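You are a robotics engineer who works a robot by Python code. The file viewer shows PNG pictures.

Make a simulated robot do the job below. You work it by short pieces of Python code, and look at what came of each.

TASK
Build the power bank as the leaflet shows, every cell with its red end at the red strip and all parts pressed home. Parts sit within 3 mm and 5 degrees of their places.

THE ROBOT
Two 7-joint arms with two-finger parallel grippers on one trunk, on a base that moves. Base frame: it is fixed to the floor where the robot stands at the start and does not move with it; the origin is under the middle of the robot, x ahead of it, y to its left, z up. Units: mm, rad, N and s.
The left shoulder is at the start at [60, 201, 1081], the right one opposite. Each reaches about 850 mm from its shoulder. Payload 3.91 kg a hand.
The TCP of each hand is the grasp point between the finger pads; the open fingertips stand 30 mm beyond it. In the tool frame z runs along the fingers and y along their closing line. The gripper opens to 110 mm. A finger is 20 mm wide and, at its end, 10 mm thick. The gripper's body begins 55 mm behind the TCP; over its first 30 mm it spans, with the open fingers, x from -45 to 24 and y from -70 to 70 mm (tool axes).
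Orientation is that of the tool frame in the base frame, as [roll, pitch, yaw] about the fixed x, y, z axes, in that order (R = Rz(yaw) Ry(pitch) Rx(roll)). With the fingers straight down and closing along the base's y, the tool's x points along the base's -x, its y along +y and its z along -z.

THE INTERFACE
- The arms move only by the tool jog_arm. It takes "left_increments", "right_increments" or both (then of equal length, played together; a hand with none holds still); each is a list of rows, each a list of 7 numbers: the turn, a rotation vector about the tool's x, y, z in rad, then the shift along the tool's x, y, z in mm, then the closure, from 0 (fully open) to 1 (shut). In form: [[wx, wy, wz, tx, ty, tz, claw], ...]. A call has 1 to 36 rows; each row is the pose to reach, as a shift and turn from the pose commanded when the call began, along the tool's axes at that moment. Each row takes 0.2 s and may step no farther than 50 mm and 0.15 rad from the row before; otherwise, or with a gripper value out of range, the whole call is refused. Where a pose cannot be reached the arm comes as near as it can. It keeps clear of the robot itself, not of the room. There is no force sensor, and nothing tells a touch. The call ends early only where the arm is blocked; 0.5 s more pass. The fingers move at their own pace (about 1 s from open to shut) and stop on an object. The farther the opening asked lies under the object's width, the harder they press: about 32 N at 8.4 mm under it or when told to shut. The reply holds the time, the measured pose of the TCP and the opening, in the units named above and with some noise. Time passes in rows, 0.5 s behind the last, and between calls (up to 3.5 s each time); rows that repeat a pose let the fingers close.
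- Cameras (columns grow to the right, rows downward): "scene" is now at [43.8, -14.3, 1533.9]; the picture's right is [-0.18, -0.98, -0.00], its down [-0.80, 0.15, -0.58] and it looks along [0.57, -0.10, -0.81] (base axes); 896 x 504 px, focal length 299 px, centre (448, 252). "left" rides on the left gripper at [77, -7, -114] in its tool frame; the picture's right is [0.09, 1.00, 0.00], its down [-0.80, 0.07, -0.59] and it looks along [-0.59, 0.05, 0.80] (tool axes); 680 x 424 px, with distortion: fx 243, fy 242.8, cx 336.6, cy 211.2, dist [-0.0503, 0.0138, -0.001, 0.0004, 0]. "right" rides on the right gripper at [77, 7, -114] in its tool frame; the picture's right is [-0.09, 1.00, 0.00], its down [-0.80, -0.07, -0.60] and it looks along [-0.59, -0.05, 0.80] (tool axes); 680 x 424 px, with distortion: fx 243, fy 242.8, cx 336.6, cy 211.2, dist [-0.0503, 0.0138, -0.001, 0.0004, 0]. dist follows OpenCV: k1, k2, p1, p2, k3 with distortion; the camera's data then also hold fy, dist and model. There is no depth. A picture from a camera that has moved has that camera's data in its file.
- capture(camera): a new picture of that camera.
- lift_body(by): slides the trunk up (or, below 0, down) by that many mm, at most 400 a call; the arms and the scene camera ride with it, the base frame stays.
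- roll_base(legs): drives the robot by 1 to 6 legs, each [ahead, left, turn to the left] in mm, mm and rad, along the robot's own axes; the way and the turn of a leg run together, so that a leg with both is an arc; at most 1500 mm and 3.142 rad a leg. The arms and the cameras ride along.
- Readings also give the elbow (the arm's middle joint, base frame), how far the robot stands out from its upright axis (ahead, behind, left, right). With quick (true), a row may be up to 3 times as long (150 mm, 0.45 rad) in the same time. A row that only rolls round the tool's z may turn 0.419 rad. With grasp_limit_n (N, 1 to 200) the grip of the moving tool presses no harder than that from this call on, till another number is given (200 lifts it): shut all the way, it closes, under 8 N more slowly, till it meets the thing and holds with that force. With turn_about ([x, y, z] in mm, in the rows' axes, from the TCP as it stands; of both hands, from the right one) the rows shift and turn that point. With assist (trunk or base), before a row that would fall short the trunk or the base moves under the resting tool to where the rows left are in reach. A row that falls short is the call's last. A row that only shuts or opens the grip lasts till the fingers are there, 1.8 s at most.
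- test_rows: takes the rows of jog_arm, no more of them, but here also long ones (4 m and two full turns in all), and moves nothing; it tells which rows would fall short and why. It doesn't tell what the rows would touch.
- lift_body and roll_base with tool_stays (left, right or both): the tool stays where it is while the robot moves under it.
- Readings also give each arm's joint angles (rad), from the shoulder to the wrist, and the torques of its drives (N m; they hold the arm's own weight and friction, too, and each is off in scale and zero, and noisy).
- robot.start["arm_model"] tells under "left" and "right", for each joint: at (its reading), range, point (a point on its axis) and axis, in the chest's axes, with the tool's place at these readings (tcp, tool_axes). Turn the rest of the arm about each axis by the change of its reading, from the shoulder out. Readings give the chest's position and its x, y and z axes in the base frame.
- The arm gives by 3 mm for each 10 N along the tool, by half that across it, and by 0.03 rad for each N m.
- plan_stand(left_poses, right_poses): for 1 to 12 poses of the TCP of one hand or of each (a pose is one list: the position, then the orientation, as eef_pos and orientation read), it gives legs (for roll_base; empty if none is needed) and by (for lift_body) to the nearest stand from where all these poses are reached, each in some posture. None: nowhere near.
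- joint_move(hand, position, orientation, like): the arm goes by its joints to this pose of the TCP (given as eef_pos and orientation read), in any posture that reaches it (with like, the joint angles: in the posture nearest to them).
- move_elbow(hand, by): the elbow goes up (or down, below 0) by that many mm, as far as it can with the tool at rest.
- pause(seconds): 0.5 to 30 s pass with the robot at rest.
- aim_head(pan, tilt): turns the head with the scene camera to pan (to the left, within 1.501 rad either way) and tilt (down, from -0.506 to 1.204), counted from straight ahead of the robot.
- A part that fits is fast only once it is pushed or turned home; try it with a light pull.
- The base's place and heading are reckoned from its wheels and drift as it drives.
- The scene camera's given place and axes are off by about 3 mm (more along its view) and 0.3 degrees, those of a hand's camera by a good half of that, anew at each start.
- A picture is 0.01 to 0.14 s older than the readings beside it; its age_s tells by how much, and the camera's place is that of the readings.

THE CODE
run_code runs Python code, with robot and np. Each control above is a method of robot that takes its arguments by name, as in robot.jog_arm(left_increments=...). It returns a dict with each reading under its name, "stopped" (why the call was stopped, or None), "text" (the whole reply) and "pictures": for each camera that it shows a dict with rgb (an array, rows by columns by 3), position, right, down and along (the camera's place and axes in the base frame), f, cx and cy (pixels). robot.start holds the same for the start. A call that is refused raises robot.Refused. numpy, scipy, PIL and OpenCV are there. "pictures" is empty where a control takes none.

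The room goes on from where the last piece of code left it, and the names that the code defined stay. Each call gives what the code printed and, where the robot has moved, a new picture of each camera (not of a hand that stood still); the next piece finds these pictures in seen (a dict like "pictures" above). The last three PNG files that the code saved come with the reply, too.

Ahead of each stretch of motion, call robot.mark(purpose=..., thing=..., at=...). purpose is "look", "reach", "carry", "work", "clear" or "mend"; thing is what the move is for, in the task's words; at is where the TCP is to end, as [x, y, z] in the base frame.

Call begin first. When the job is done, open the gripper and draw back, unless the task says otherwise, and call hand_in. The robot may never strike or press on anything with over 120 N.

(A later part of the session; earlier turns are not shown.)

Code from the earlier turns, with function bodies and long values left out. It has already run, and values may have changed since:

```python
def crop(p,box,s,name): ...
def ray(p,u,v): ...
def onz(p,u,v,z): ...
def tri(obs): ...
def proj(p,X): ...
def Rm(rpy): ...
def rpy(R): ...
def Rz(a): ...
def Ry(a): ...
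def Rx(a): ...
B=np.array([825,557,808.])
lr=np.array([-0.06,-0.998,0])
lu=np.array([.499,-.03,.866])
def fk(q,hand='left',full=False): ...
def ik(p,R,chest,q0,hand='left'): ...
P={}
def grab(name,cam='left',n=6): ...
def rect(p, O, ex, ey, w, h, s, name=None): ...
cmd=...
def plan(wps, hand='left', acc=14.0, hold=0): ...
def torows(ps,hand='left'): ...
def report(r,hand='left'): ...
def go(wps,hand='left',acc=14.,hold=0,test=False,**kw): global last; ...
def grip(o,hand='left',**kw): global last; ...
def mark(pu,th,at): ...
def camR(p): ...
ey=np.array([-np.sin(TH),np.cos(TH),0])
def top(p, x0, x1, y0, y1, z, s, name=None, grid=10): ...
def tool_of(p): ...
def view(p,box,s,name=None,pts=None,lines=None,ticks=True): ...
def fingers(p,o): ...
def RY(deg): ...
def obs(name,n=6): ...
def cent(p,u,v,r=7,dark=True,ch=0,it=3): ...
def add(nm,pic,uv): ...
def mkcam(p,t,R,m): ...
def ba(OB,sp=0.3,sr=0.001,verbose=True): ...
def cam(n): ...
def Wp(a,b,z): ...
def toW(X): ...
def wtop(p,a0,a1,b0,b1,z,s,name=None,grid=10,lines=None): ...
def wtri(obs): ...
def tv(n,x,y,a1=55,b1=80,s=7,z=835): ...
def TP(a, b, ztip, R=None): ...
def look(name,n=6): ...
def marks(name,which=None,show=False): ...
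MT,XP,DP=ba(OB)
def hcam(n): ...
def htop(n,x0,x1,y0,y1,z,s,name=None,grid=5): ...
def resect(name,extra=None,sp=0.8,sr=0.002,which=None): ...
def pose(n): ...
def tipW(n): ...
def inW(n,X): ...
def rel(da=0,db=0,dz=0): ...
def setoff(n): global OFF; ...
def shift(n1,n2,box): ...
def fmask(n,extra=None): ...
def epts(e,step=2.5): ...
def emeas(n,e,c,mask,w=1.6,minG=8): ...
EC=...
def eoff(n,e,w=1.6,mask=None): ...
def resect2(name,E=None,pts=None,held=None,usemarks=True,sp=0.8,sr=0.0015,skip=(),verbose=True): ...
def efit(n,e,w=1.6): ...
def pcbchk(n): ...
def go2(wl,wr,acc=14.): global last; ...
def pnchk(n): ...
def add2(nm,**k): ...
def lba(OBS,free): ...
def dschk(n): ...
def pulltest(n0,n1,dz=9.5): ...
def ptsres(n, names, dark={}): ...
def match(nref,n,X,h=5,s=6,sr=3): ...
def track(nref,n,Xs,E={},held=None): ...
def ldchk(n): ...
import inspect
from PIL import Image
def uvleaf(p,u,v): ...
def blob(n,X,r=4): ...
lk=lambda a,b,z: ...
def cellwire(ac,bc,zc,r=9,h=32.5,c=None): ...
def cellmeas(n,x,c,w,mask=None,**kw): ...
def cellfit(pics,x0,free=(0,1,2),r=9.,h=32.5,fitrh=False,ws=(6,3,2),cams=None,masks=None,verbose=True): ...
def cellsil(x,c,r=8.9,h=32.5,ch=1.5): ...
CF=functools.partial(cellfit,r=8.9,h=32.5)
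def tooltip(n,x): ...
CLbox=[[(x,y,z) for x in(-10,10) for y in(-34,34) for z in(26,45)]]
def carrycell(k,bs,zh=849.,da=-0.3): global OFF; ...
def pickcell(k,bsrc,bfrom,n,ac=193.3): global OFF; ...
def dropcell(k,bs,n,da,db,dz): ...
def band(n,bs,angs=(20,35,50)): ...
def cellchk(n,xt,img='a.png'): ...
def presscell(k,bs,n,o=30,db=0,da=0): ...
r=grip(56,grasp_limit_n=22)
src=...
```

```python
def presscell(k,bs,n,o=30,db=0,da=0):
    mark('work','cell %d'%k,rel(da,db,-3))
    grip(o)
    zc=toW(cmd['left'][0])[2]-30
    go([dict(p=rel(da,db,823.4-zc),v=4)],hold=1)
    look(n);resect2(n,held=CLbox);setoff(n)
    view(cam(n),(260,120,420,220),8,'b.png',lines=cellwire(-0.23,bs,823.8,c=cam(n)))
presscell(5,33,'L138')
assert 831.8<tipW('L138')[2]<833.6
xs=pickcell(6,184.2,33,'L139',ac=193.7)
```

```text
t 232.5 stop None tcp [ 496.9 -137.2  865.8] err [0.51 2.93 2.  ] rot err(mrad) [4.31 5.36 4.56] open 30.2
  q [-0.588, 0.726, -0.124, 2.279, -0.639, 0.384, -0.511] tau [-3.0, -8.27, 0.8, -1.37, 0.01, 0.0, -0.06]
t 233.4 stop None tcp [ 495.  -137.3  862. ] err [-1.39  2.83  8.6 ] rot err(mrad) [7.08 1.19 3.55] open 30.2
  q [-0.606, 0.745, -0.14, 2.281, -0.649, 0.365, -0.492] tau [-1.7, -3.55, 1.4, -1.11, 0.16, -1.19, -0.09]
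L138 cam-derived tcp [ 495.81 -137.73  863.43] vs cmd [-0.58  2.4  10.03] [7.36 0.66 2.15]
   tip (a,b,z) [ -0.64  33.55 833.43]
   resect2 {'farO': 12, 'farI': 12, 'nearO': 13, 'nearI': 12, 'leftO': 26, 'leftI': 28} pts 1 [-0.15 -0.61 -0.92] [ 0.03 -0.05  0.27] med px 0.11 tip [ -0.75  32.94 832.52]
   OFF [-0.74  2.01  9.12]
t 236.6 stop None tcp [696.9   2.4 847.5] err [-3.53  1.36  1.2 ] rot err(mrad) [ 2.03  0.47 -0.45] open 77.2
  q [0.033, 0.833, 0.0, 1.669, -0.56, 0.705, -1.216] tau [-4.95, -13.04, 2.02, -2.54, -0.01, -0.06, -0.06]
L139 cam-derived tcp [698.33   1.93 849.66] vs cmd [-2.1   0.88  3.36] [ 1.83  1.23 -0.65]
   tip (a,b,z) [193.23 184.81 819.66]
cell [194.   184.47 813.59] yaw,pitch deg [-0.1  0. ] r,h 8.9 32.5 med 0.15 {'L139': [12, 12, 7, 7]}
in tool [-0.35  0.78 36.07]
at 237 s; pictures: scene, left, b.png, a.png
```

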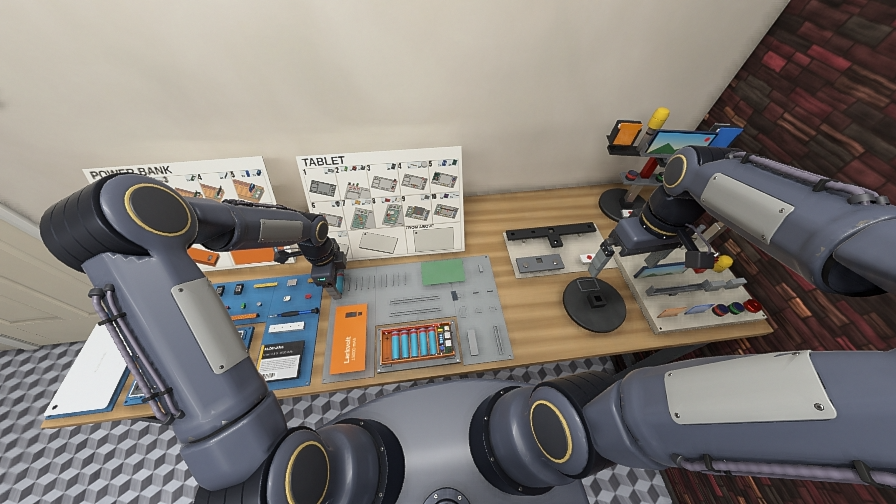

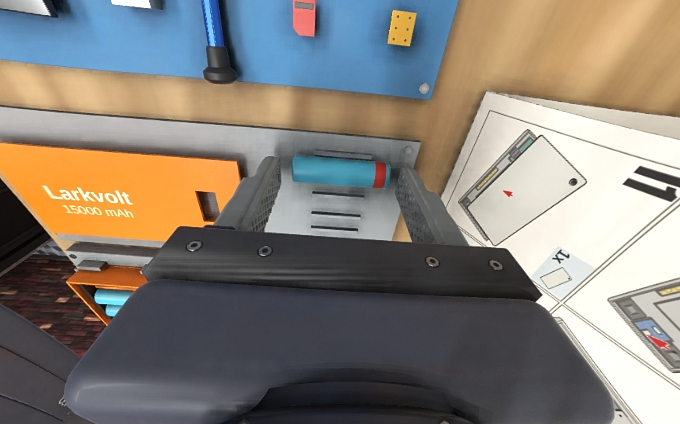

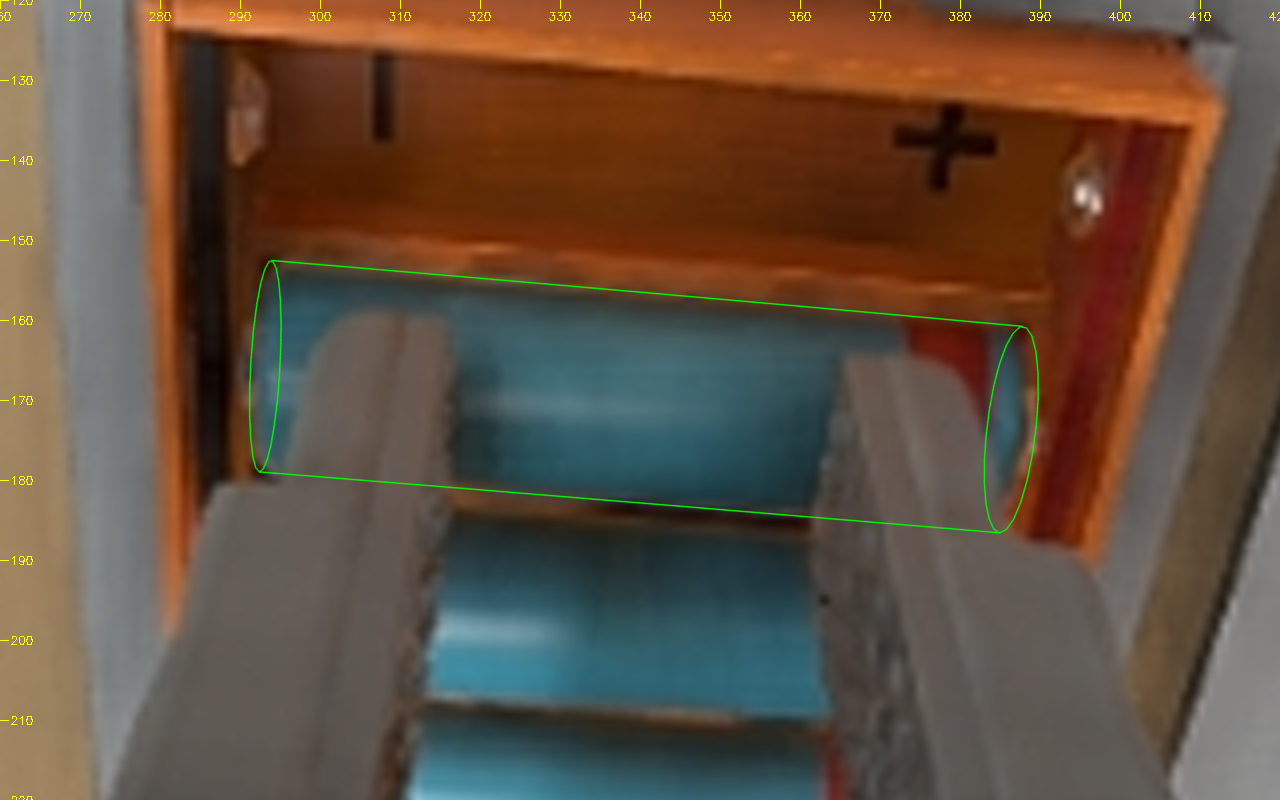

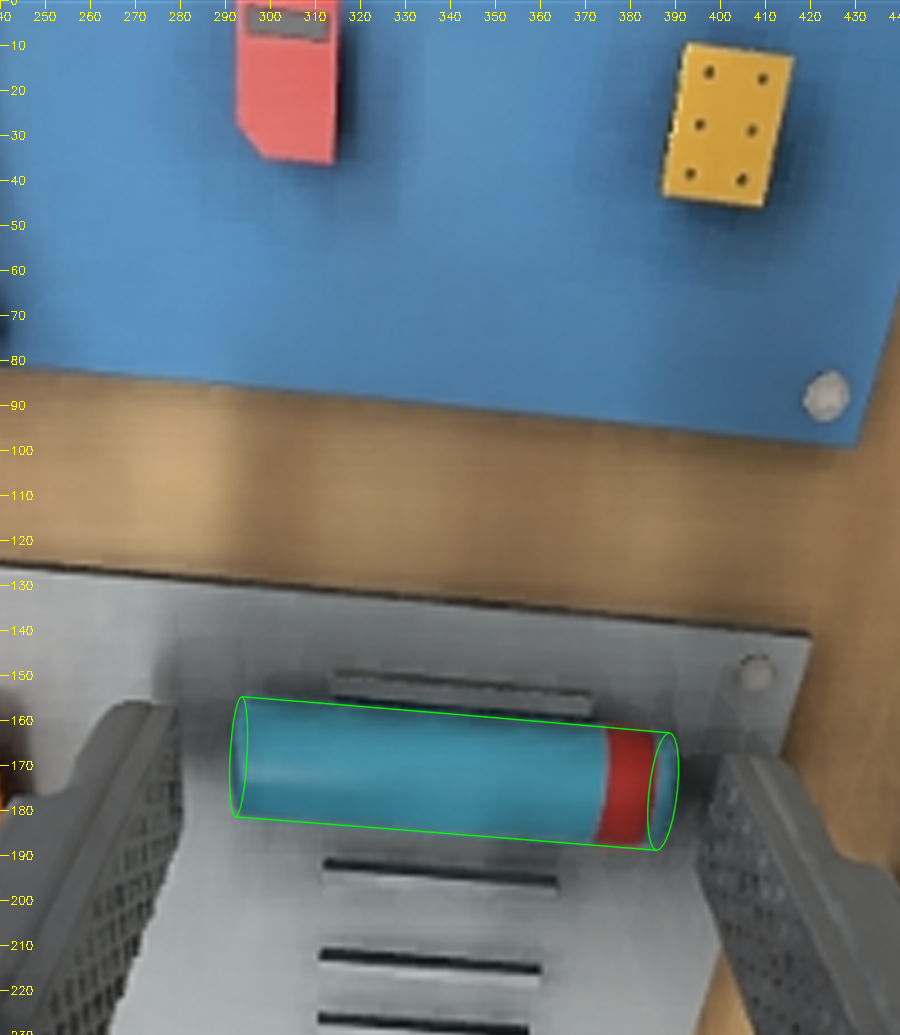

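```python
go([dict(p=rel(0,0,-0.7),v=2)])
r=grip(56,grasp_limit_n=22)
assert 62<r['left_opening']<66
carrycell(6,52.6,zh=848,da=-0.8)
def bestres(n,held):
    best=None
    for db in (0,-1.2,1.2,-2.4):
        resect3(n,init=np.r_[db*ey,0,0,0],held=held,verbose=False)
        c=cam(n);m=fmask(n,held);sc=sum(len(emeas(n,e,c,m,1.0)) for e in EC.values())
        if best is None or sc>best[0]: best=(sc,DP[n].copy())
    resect3(n,init=best[1],held=held)
look('L140');bestres('L140',CLbox);setoff('L140')
x=CF(['L140'],np.r_[inW('L140',[(-0.3,0,35.8)])[0],0,0],free=(0,1,3),masks={'L140':None},ws=(3,2.5,2));print(tooltip('L140',x))
view(cam('L140'),(260,120,420,220),8,'a.png',lines=[[Wp(39.6,30,834.6),Wp(39.6,66.45,834.6),Wp(-40.05,66.45,834.6),Wp(-40.05,30,834.6)]]+cellwire(*x[:3],c=cam('L140')));
```

```text
t 237.1 stop None tcp [699.2   1.8 847.2] err [-1.23  0.76  1.6 ] rot err(mrad) [ 2.03  0.47 -0.45] open 77.2
  q [0.033, 0.84, 0.0, 1.665, -0.56, 0.703, -1.216] tau [-4.59, -12.72, 2.09, -3.04, -0.01, 0.03, -0.1]
t 239.0 stop None tcp [698.1   2.5 847. ] err [-2.33  1.46  1.4 ] rot err(mrad) [3.21 3.41 1.55] open 64.1
  q [0.033, 0.84, 0.0, 1.662, -0.559, 0.71, -1.218] tau [-4.73, -12.09, 1.95, -2.39, 0.08, -0.02, -0.05]
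t 241.9 stop None tcp [ 498.6 -116.2  876.7] err [0.64 2.49 0.9 ] rot err(mrad) [3.27 4.41 0.55] open 64.1
  q [-0.503, 0.651, -0.086, 2.311, -0.688, 0.428, -0.532] tau [-3.2, -7.96, 1.01, -1.24, -0.05, -0.03, -0.03]
L140 cam-derived tcp [ 496.76 -118.24  877.52] vs cmd [-1.2   0.45  1.72] [ 4.76  6.61 -0.01]
   tip (a,b,z) [ -1.02  52.98 847.52]
   resect2 {'farO': 11, 'farI': 12, 'nearO': 2, 'nearI': 5, 'leftO': 18} pts 0 [ 1.5  -4.21 -0.31] [-0.43 -0.4  -0.07] med px 0.15 tip [  0.74  48.86 847.21]
   OFF [ 0.12 -3.63  1.41]
cell [  0.66  47.86 841.41] yaw,pitch deg [-0.16  0.  ] r,h 8.9 32.5 med 0.09 {'L140': [12, 4, 7, 7]}
[-1.02 -0.05 35.8 ]
at 242 s; pictures: scene, left, a.png
```

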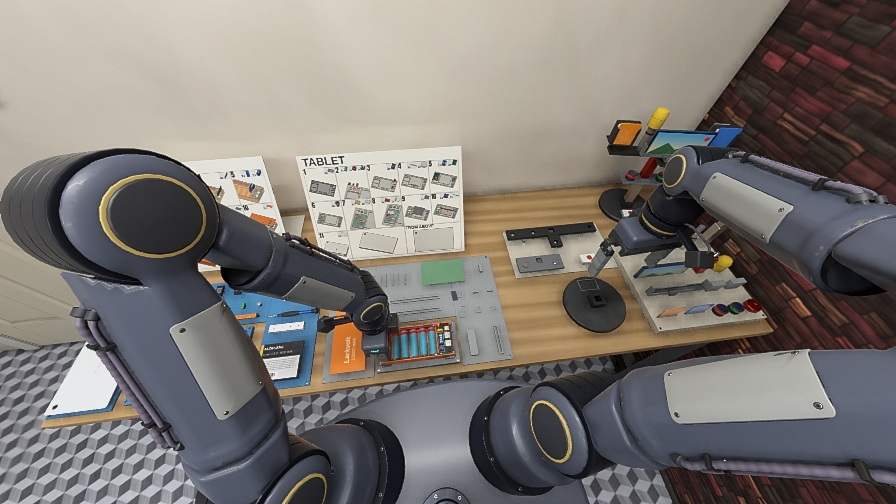

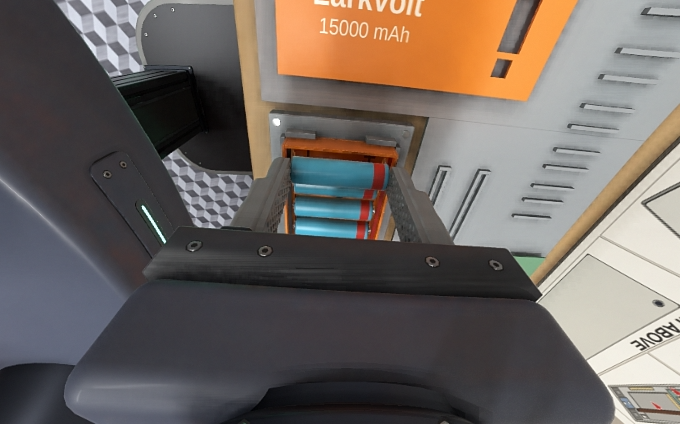

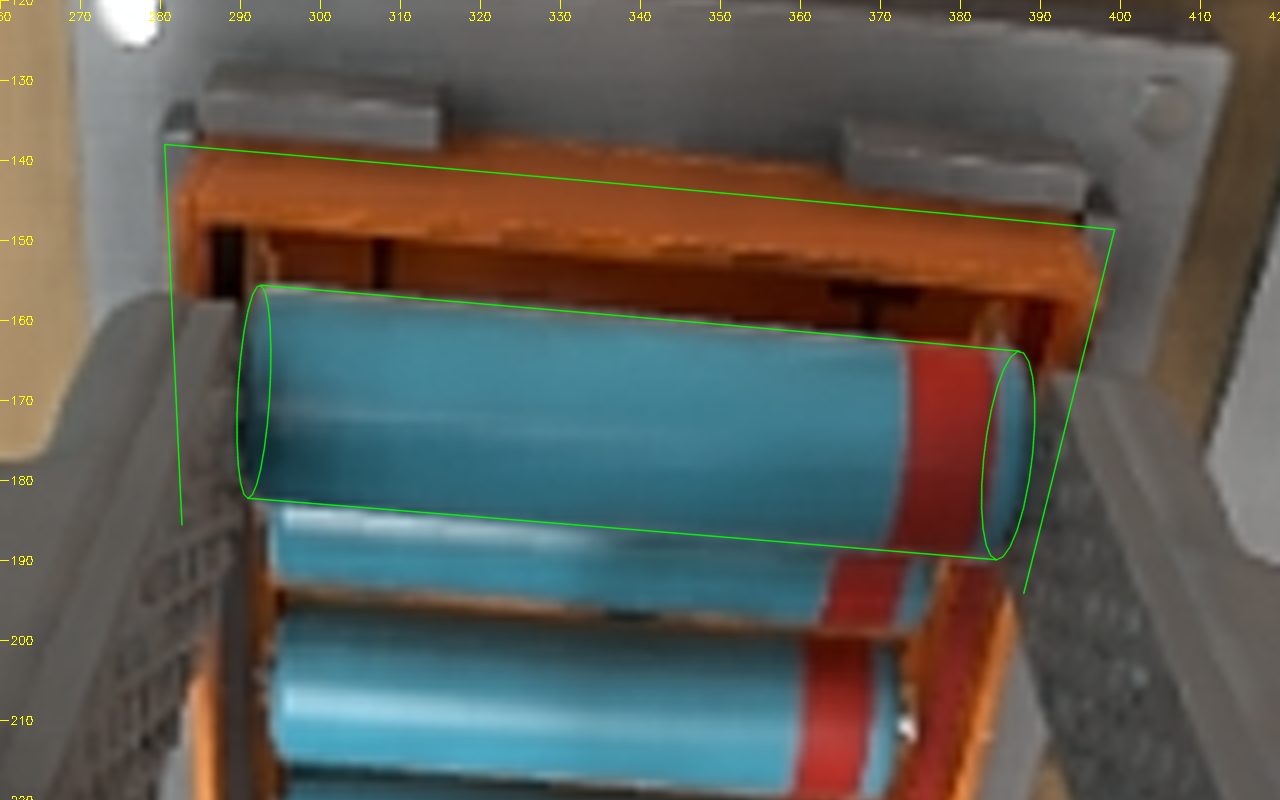

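```python
c=cam('L136')
JX=[onz(c,274.5,93,812.8),onz(c,412.5,107,812.8),onz(c,316,104.5,821),onz(c,371.5,111,821),onz(c,285,102,821),onz(c,402,114,821)]
def jigres(n,held,ref='L136'):
    DP.pop(n,None);pts=[]
    for X in JX:
        uv=match(ref,n,X)
        if uv is not None: pts.append((X,uv))
    resect3(n,pts=pts,E={},usemarks=False,held=held)
    d=DP[n].copy();resect3(n,init=d,pts=pts[:2],held=held,skip=('leftO',),usemarks=False)
jigres('L140',CLbox);setoff('L140')
x=CF(['L140'],np.r_[inW('L140',[(-1,0,35.8)])[0],0,0],free=(0,1,3),masks={'L140':None},ws=(3,2.5,2));print(tooltip('L140',x))
view(cam('L140'),(260,120,420,220),8,'a.png',lines=[[Wp(37.65,30,834.6),Wp(37.65,64.62,834.6),Wp(-38.12,64.62,834.6),Wp(-38.12,30,834.6)]]+cellwire(*x[:3],c=cam('L140')));
```

```text
resect2 {} pts 6 [ 1.72  0.21 -0.08] [ 0.1  -0.31  0.14] med px 0.13 tip [  0.7   53.3  847.44]
   resect2 {'farO': 12, 'farI': 12, 'nearO': 3, 'nearI': 4} pts 2 [ 1.84  0.21 -0.48] [-0.03 -0.25 -0.48] med px 0.03 tip [  0.81  53.3  847.04]
   OFF [0.45 0.8  1.24]
cell [  0.73  52.29 841.24] yaw,pitch deg [-0.15  0.  ] r,h 8.9 32.5 med 0.08 {'L140': [12, 3, 7, 7]}
[-1.04 -0.04 35.8 ]
at 242 s; pictures: a.png
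```

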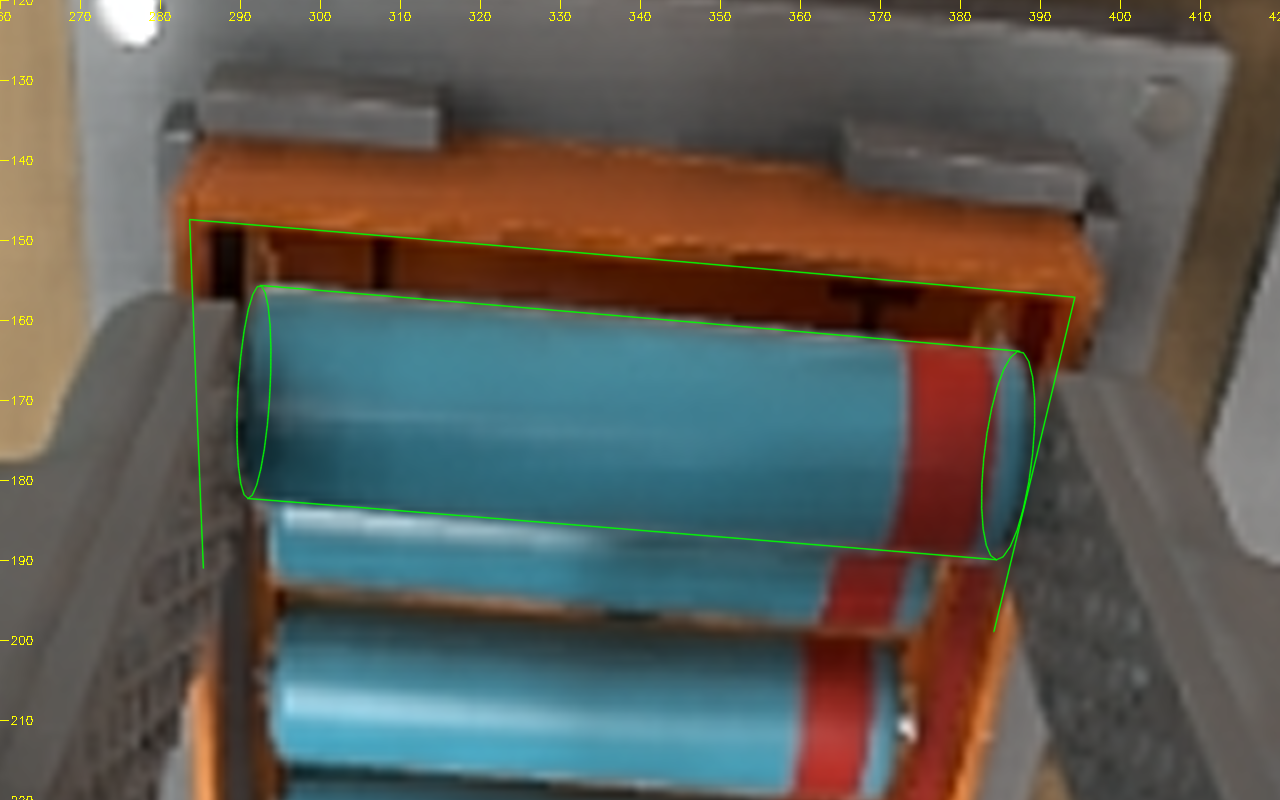

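```python
go([dict(p=rel(-0.8,1.8,-3),v=3,b=1.5),dict(p=rel(-0.8,1.9,-11.7),v=5)],hold=0)
look('L141');jigres('L141',CLbox);setoff('L141')
x=CF(['L141'],np.r_[inW('L141',[(-1,0,35.8)])[0],0,0],free=(0,1,3),masks={'L141':None},ws=(3,2.5,2));print(tooltip('L141',x))
view(cam('L141'),(260,120,420,220),8,'a.png',lines=[[Wp(37.65,30,834.6),Wp(37.65,64.62,834.6),Wp(-38.12,64.62,834.6),Wp(-38.12,30,834.6)]]+cellwire(*x[:3],c=cam('L141')));
```

```text
t 243.2 stop None tcp [ 494.9 -115.2  865.7] err [-2.38  1.55  1.6 ] rot err(mrad) [5.14 2.3  2.55] open 64.1
  q [-0.52, 0.691, -0.122, 2.318, -0.719, 0.372, -0.501] tau [-3.3, -7.84, 0.96, -0.01, 0.05, 0.12, -0.04]
L141 cam-derived tcp [ 496.27 -116.34  867.23] vs cmd [-1.    0.41  3.13] [4.71 3.08 1.34]
   tip (a,b,z) [ -1.52  54.85 837.23]
   resect2 {} pts 6 [ 0.54 -0.6  -1.25] [-0.14  0.13  0.41] med px 0.17 tip [ -0.95  54.29 835.98]
   resect2 {'farO': 4, 'farI': 7, 'nearI': 3} pts 2 [ 0.51 -0.46 -1.3 ] [-0.06  0.13  0.54] med px 0.09 tip [ -0.99  54.42 835.93]
   OFF [-0.59  0.09  1.83]
cell [ -1.    53.22 830.13] yaw,pitch deg [0.21 0.  ] r,h 8.9 32.5 med 0.2 {'L141': [4, 11, 5, 6]}
[-1.23 -0.   35.8 ]
at 243 s; pictures: scene, left, a.png
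```

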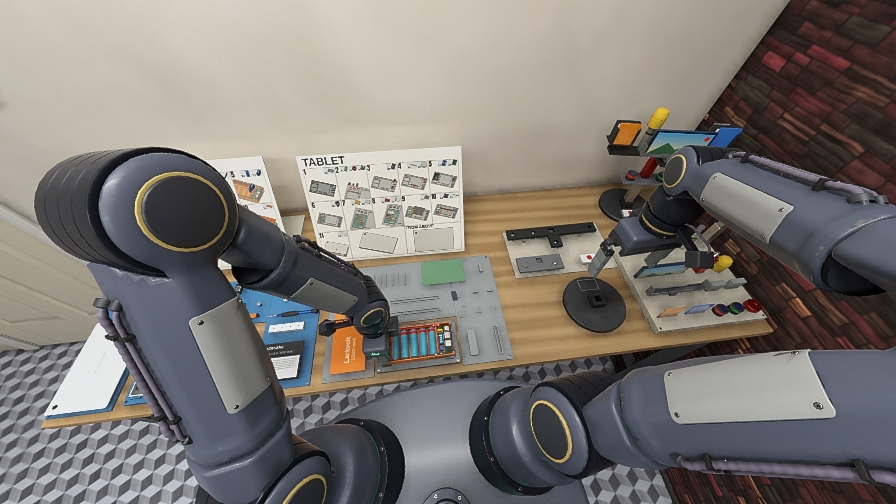

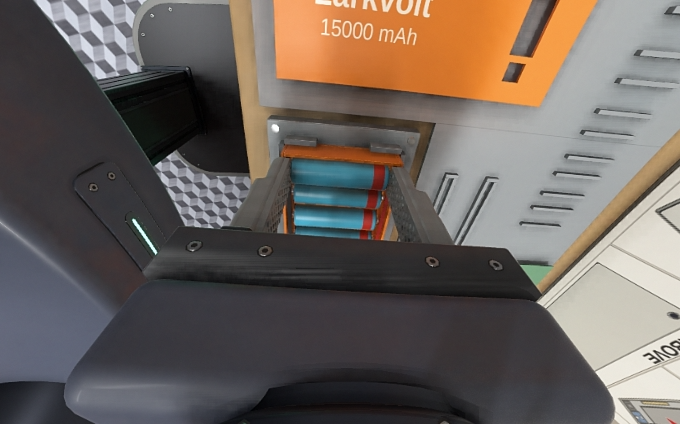

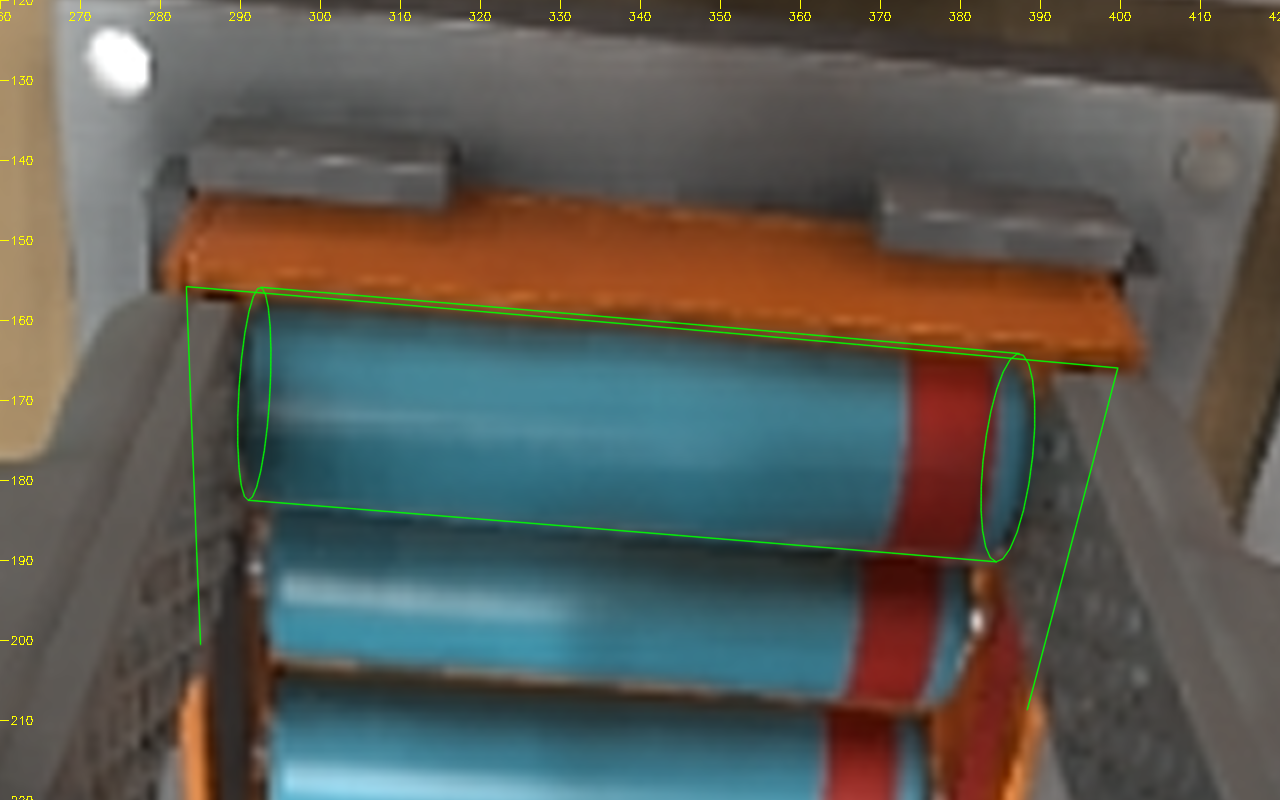

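```python
go([dict(p=rel(0.4,0.6,-0.3),v=2)])
grip(70)
look('L142');jigres('L142',CLbox);setoff('L142')
print(band('L142',55,(-10,5,20)),band('L142',33),band('L142',11))
view(cam('L142'),(260,120,420,220),8,'a.png',lines=cellwire(-0.23,55,823.8,c=cam('L142')));
```

```text
t 243.7 stop None tcp [ 495.  -114.7  865.3] err [-2.71  1.47  1.5 ] rot err(mrad) [ 4.27  4.35 -0.45] open 64.1
  q [-0.518, 0.693, -0.124, 2.318, -0.719, 0.37, -0.504] tau [-2.46, -7.21, 1.21, -0.86, 0.14, 0.27, -0.11]
t 244.5 stop None tcp [ 496.2 -115.4  864.5] err [-1.51  0.77  0.7 ] rot err(mrad) [5.26 4.29 0.56] open 70.1
  q [-0.517, 0.695, -0.122, 2.316, -0.719, 0.374, -0.504] tau [-3.03, -7.75, 0.9, -1.27, -0.02, 0.05, -0.07]
L142 cam-derived tcp [ 496.59 -115.95  866.3 ] vs cmd [-1.12  0.22  2.5 ] [3.78 5.39 1.05]
   tip (a,b,z) [ -1.29  55.23 836.3 ]
   resect2 {} pts 6 [ 0.36 -0.43 -0.92] [-0.05  0.13  0.4 ] med px 0.13 tip [ -0.91  54.82 835.38]
   resect2 {'farO': 8, 'farI': 9, 'nearO': 5, 'nearI': 8} pts 2 [ 0.3  -0.35 -1.03] [ 0.11 -0.08  0.1 ] med px 0.08 tip [ -0.97  54.9  835.27]
   OFF [-0.98 -0.01  1.47]
[21.  20.9 20.7] [21.3 21.2 21.4] [21.2 21.2 21.5]
at 245 s; pictures: scene, left, a.png
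```

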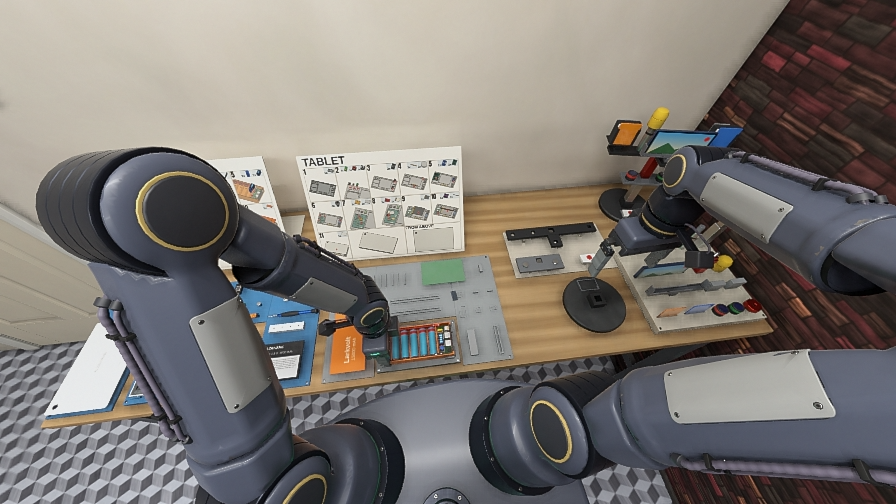

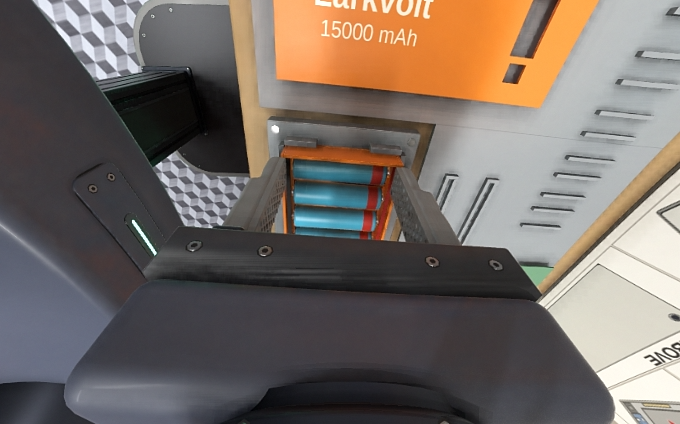

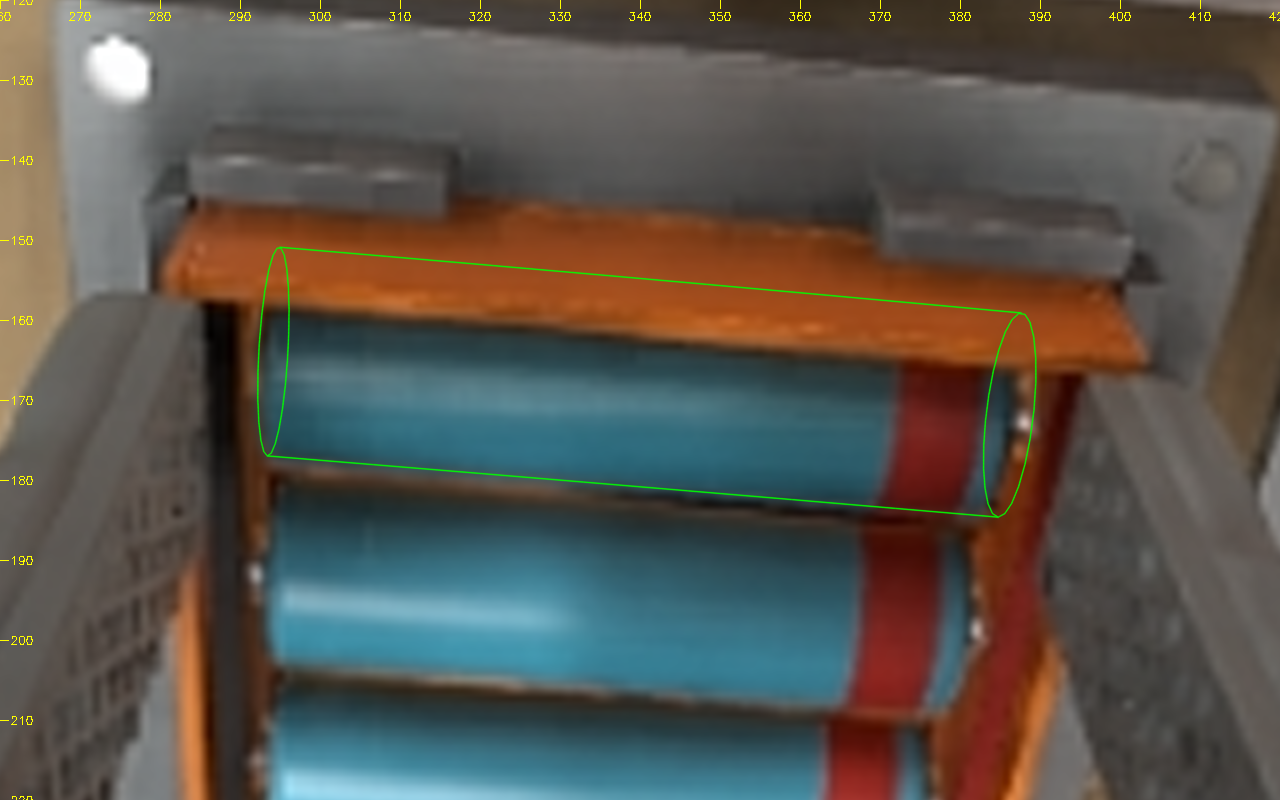

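```python
mark('work','cell 6',rel(0,-3.6,-3))
go([dict(p=rel(0.3,-3.6,1.2),o=30,v=2)],hold=1)
zc=toW(cmd['left'][0])[2]-30
go([dict(p=rel(0,0,823.2-zc),v=4)],hold=1)
look('L143');jigres('L143',CLbox);setoff('L143')
view(cam('L143'),(260,120,420,220),8,'a.png',lines=cellwire(-0.23,55,823.8,c=cam('L143')));
a0,h0=uvleaf(P['L2'],280,95)
rect(P['L2'],B+h0*lu+(a0-3)*lr,lr,-lu,165,70,9,'b.png');
a1,h1=uvleaf(P['L3'],237,227)
rect(P['L3'],B+h1*lu+(a1-3)*lr,lr,-lu,165,85,9,'c.png');
```

```text
t 246.2 stop None tcp [ 497.8 -117.5  866.3] err [0.   2.28 1.3 ] rot err(mrad) [1.32 5.53 2.55] open 30.2
  q [-0.517, 0.691, -0.112, 2.309, -0.71, 0.38, -0.506] tau [-2.82, -8.07, 1.27, -1.22, 0.09, 0.08, -0.08]
t 247.2 stop None tcp [ 498.1 -118.4  862.3] err [0.3  1.38 9.1 ] rot err(mrad) [2.15 2.47 0.55] open 30.0
  q [-0.524, 0.712, -0.127, 2.307, -0.724, 0.36, -0.494] tau [-1.12, -3.7, 0.3, -0.01, 0.04, -0.21, -0.12]
L143 cam-derived tcp [ 498.19 -118.56  862.54] vs cmd [0.4  1.23 9.34] [1.95 3.61 1.1 ]
   tip (a,b,z) [  0.52  52.67 832.54]
   resect2 {} pts 6 [ 0.41 -0.96 -0.11] [-0.1   0.19  0.7 ] med px 0.13 tip [  0.98  51.73 832.43]
   resect2 {'farO': 5, 'nearO': 7, 'nearI': 5} pts 2 [ 0.37 -0.81  0.13] [-0.13 -0.05  0.44] med px 0.1 tip [  0.94  51.88 832.68]
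   OFF [0.66 0.47 9.48]
at 247 s; pictures: scene, left, a.png, b.png, c.png
```

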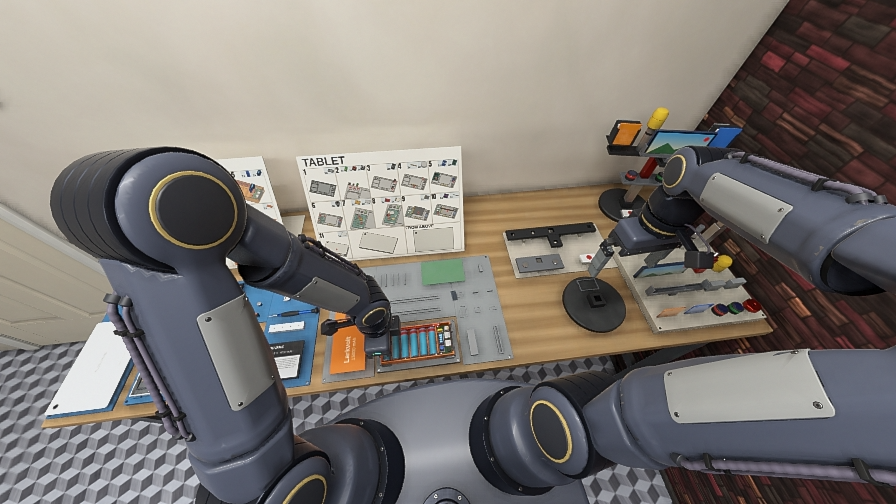

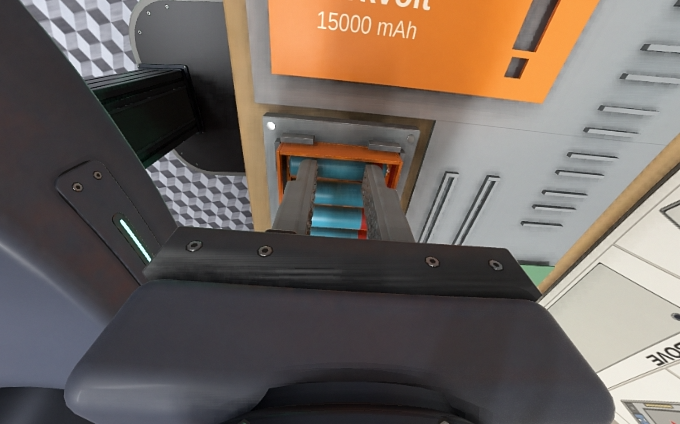

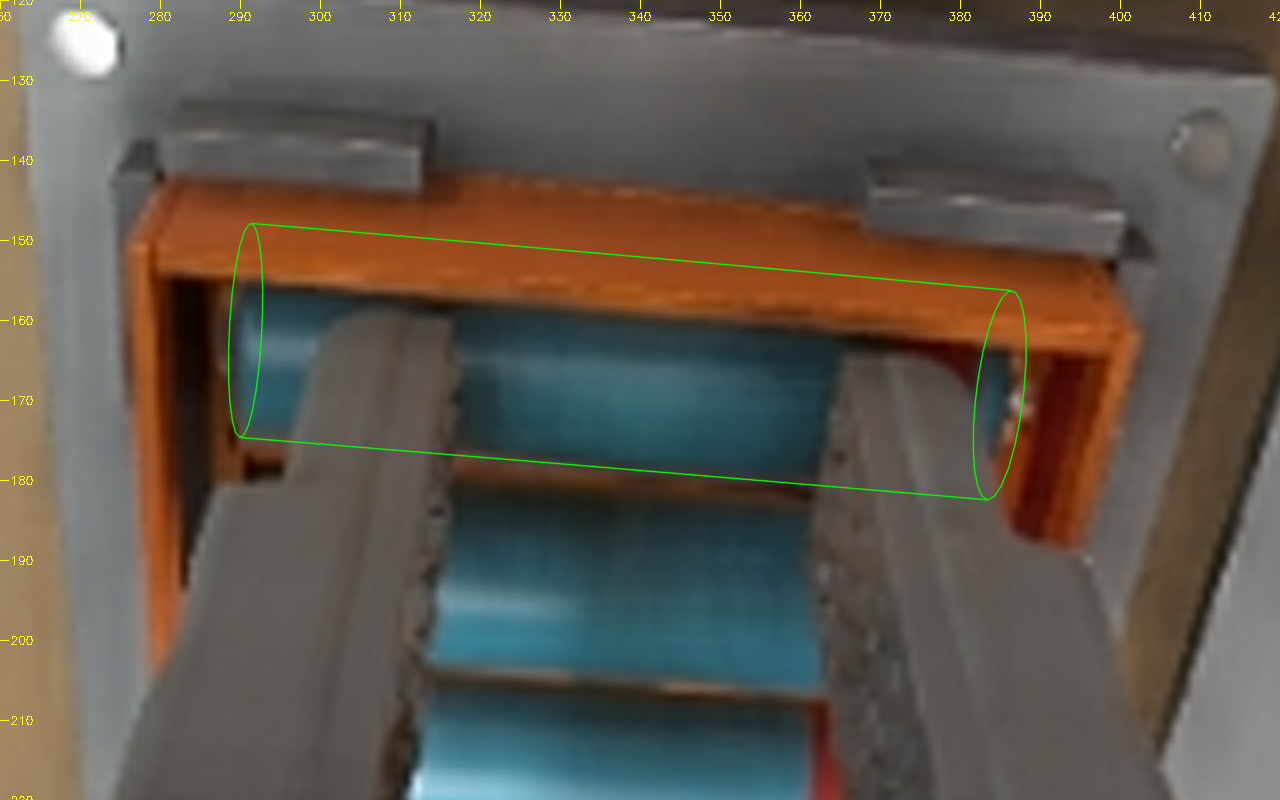

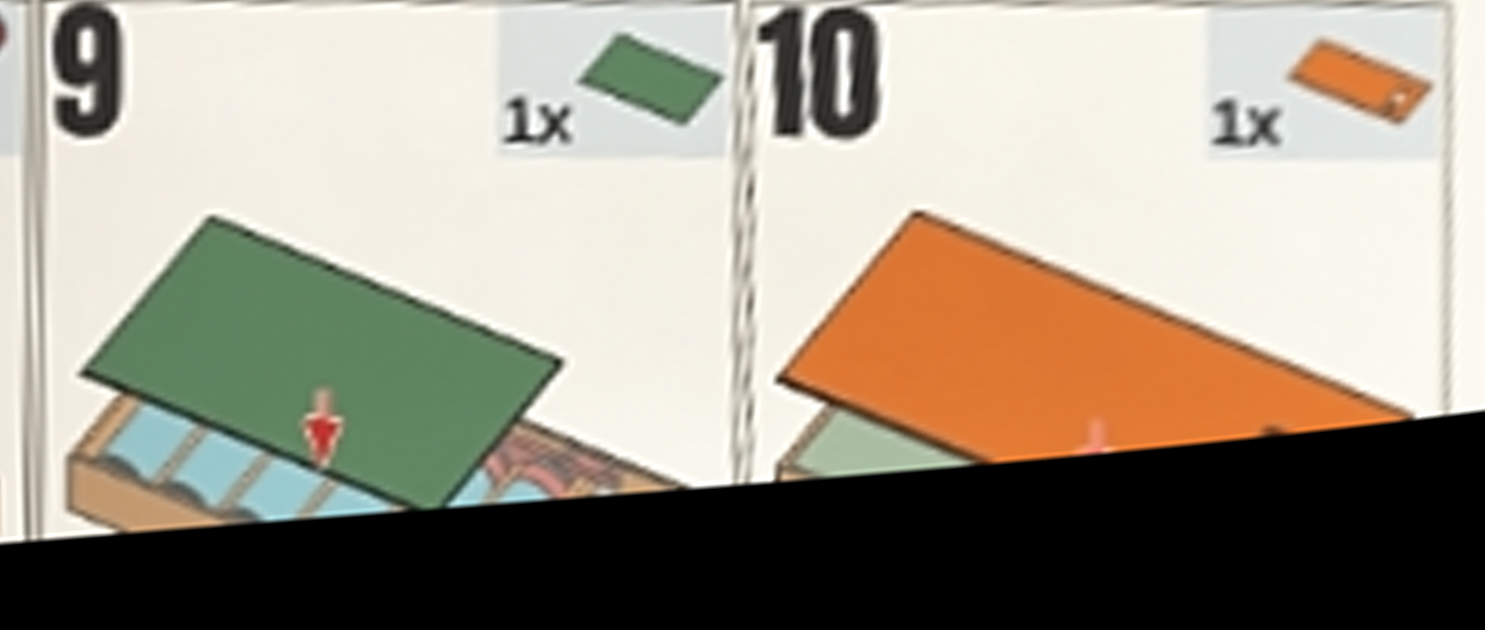

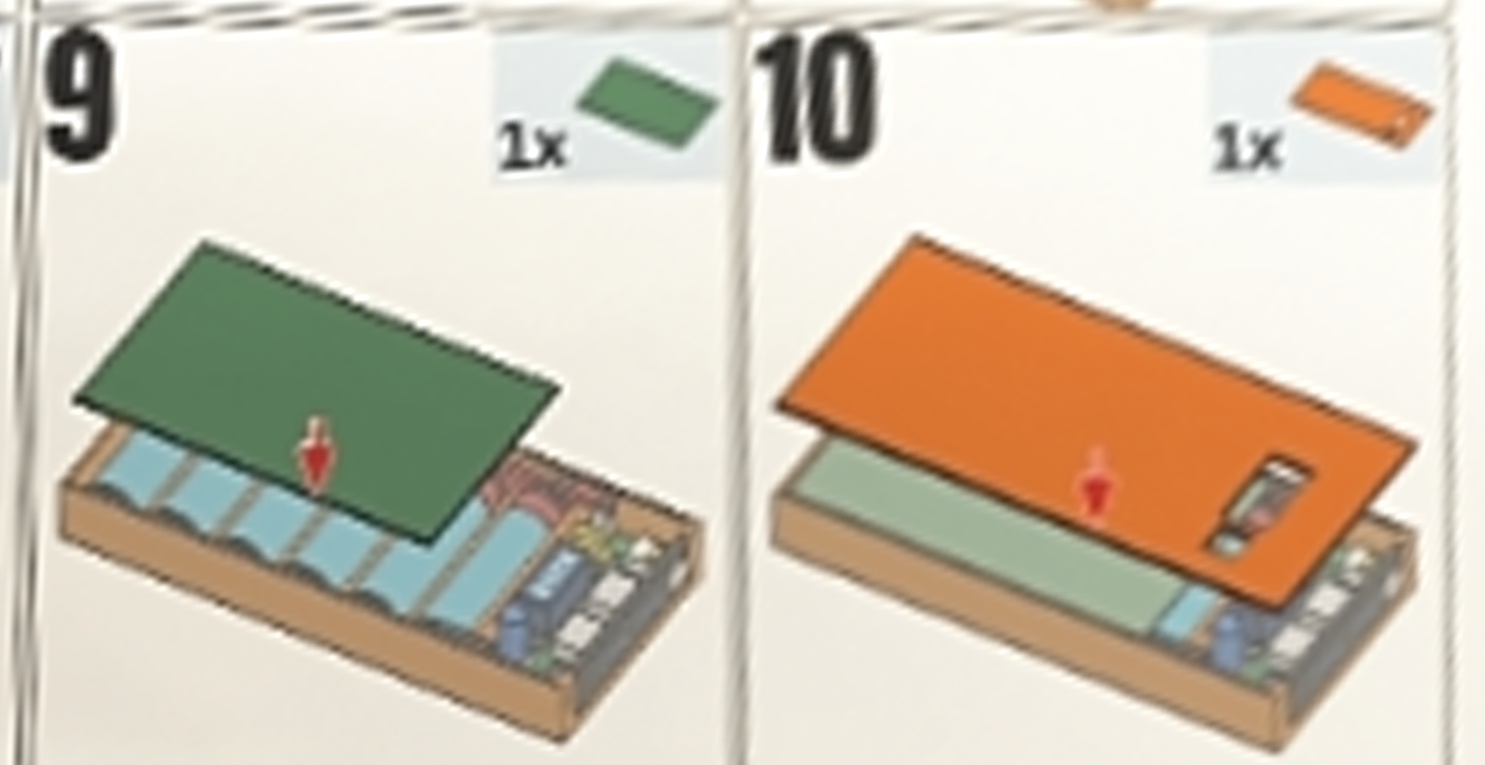

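```python
print('leaflet corner',toW(onz(cam('L91'),555,126,801)),toW(onz(cam('L91'),670,157,801)))
p0=cmd['left'][0].copy();OFF=np.array([-1.7,0.3,1.4])
mark('reach','green sheet',TP(198.9,-103.2,810.3))
wps=[dict(p=p0+[0,0,28],v=14,b=11),dict(p=TP(190,-97,846),o=85,b=16),dict(p=TP(198.9,-103.2,828),v=16,b=4),dict(p=TP(198.9,-103.2,817),v=10)]
go(wps,test=True)
go(wps,hold=0)
look('L144')
Image.fromarray(P['L144']['rgb']).resize((1360,848),Image.LANCZOS).save('a.png')
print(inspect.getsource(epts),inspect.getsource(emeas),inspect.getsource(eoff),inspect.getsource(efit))
```

```text
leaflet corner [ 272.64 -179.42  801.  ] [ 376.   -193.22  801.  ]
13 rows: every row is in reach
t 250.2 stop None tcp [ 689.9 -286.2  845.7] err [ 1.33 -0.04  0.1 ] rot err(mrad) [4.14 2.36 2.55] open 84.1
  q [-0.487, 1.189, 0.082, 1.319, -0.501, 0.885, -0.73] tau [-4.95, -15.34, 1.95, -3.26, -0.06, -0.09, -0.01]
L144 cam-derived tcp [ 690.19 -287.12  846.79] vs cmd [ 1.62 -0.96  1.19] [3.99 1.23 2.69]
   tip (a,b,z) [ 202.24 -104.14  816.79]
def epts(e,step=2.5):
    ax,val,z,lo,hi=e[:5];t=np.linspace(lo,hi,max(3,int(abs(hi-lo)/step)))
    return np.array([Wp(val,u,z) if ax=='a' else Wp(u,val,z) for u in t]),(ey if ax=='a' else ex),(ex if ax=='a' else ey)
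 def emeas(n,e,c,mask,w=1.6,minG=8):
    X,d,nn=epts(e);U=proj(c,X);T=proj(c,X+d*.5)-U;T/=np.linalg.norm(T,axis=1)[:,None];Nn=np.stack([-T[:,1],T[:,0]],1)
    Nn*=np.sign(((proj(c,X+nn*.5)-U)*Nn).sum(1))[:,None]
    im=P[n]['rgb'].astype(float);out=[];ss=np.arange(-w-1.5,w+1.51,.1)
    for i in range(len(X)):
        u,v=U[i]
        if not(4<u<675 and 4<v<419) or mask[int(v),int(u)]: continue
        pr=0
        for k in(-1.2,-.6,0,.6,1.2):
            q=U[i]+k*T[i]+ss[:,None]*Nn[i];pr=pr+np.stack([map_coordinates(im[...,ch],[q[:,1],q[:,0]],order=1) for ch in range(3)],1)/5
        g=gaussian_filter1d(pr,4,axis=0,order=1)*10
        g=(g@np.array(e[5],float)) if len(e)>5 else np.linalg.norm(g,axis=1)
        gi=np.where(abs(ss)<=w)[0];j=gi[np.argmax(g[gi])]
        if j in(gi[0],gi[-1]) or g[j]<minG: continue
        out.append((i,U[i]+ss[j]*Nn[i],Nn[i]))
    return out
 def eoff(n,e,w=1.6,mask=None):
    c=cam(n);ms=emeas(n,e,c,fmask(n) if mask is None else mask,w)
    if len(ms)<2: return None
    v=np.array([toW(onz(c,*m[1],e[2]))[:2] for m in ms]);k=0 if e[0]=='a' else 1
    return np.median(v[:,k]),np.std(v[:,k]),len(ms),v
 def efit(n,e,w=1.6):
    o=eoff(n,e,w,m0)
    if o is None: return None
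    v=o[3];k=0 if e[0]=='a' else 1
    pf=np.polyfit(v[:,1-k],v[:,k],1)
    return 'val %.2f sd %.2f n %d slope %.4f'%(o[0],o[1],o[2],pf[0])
at 250 s; pictures: scene, left, a.png
```

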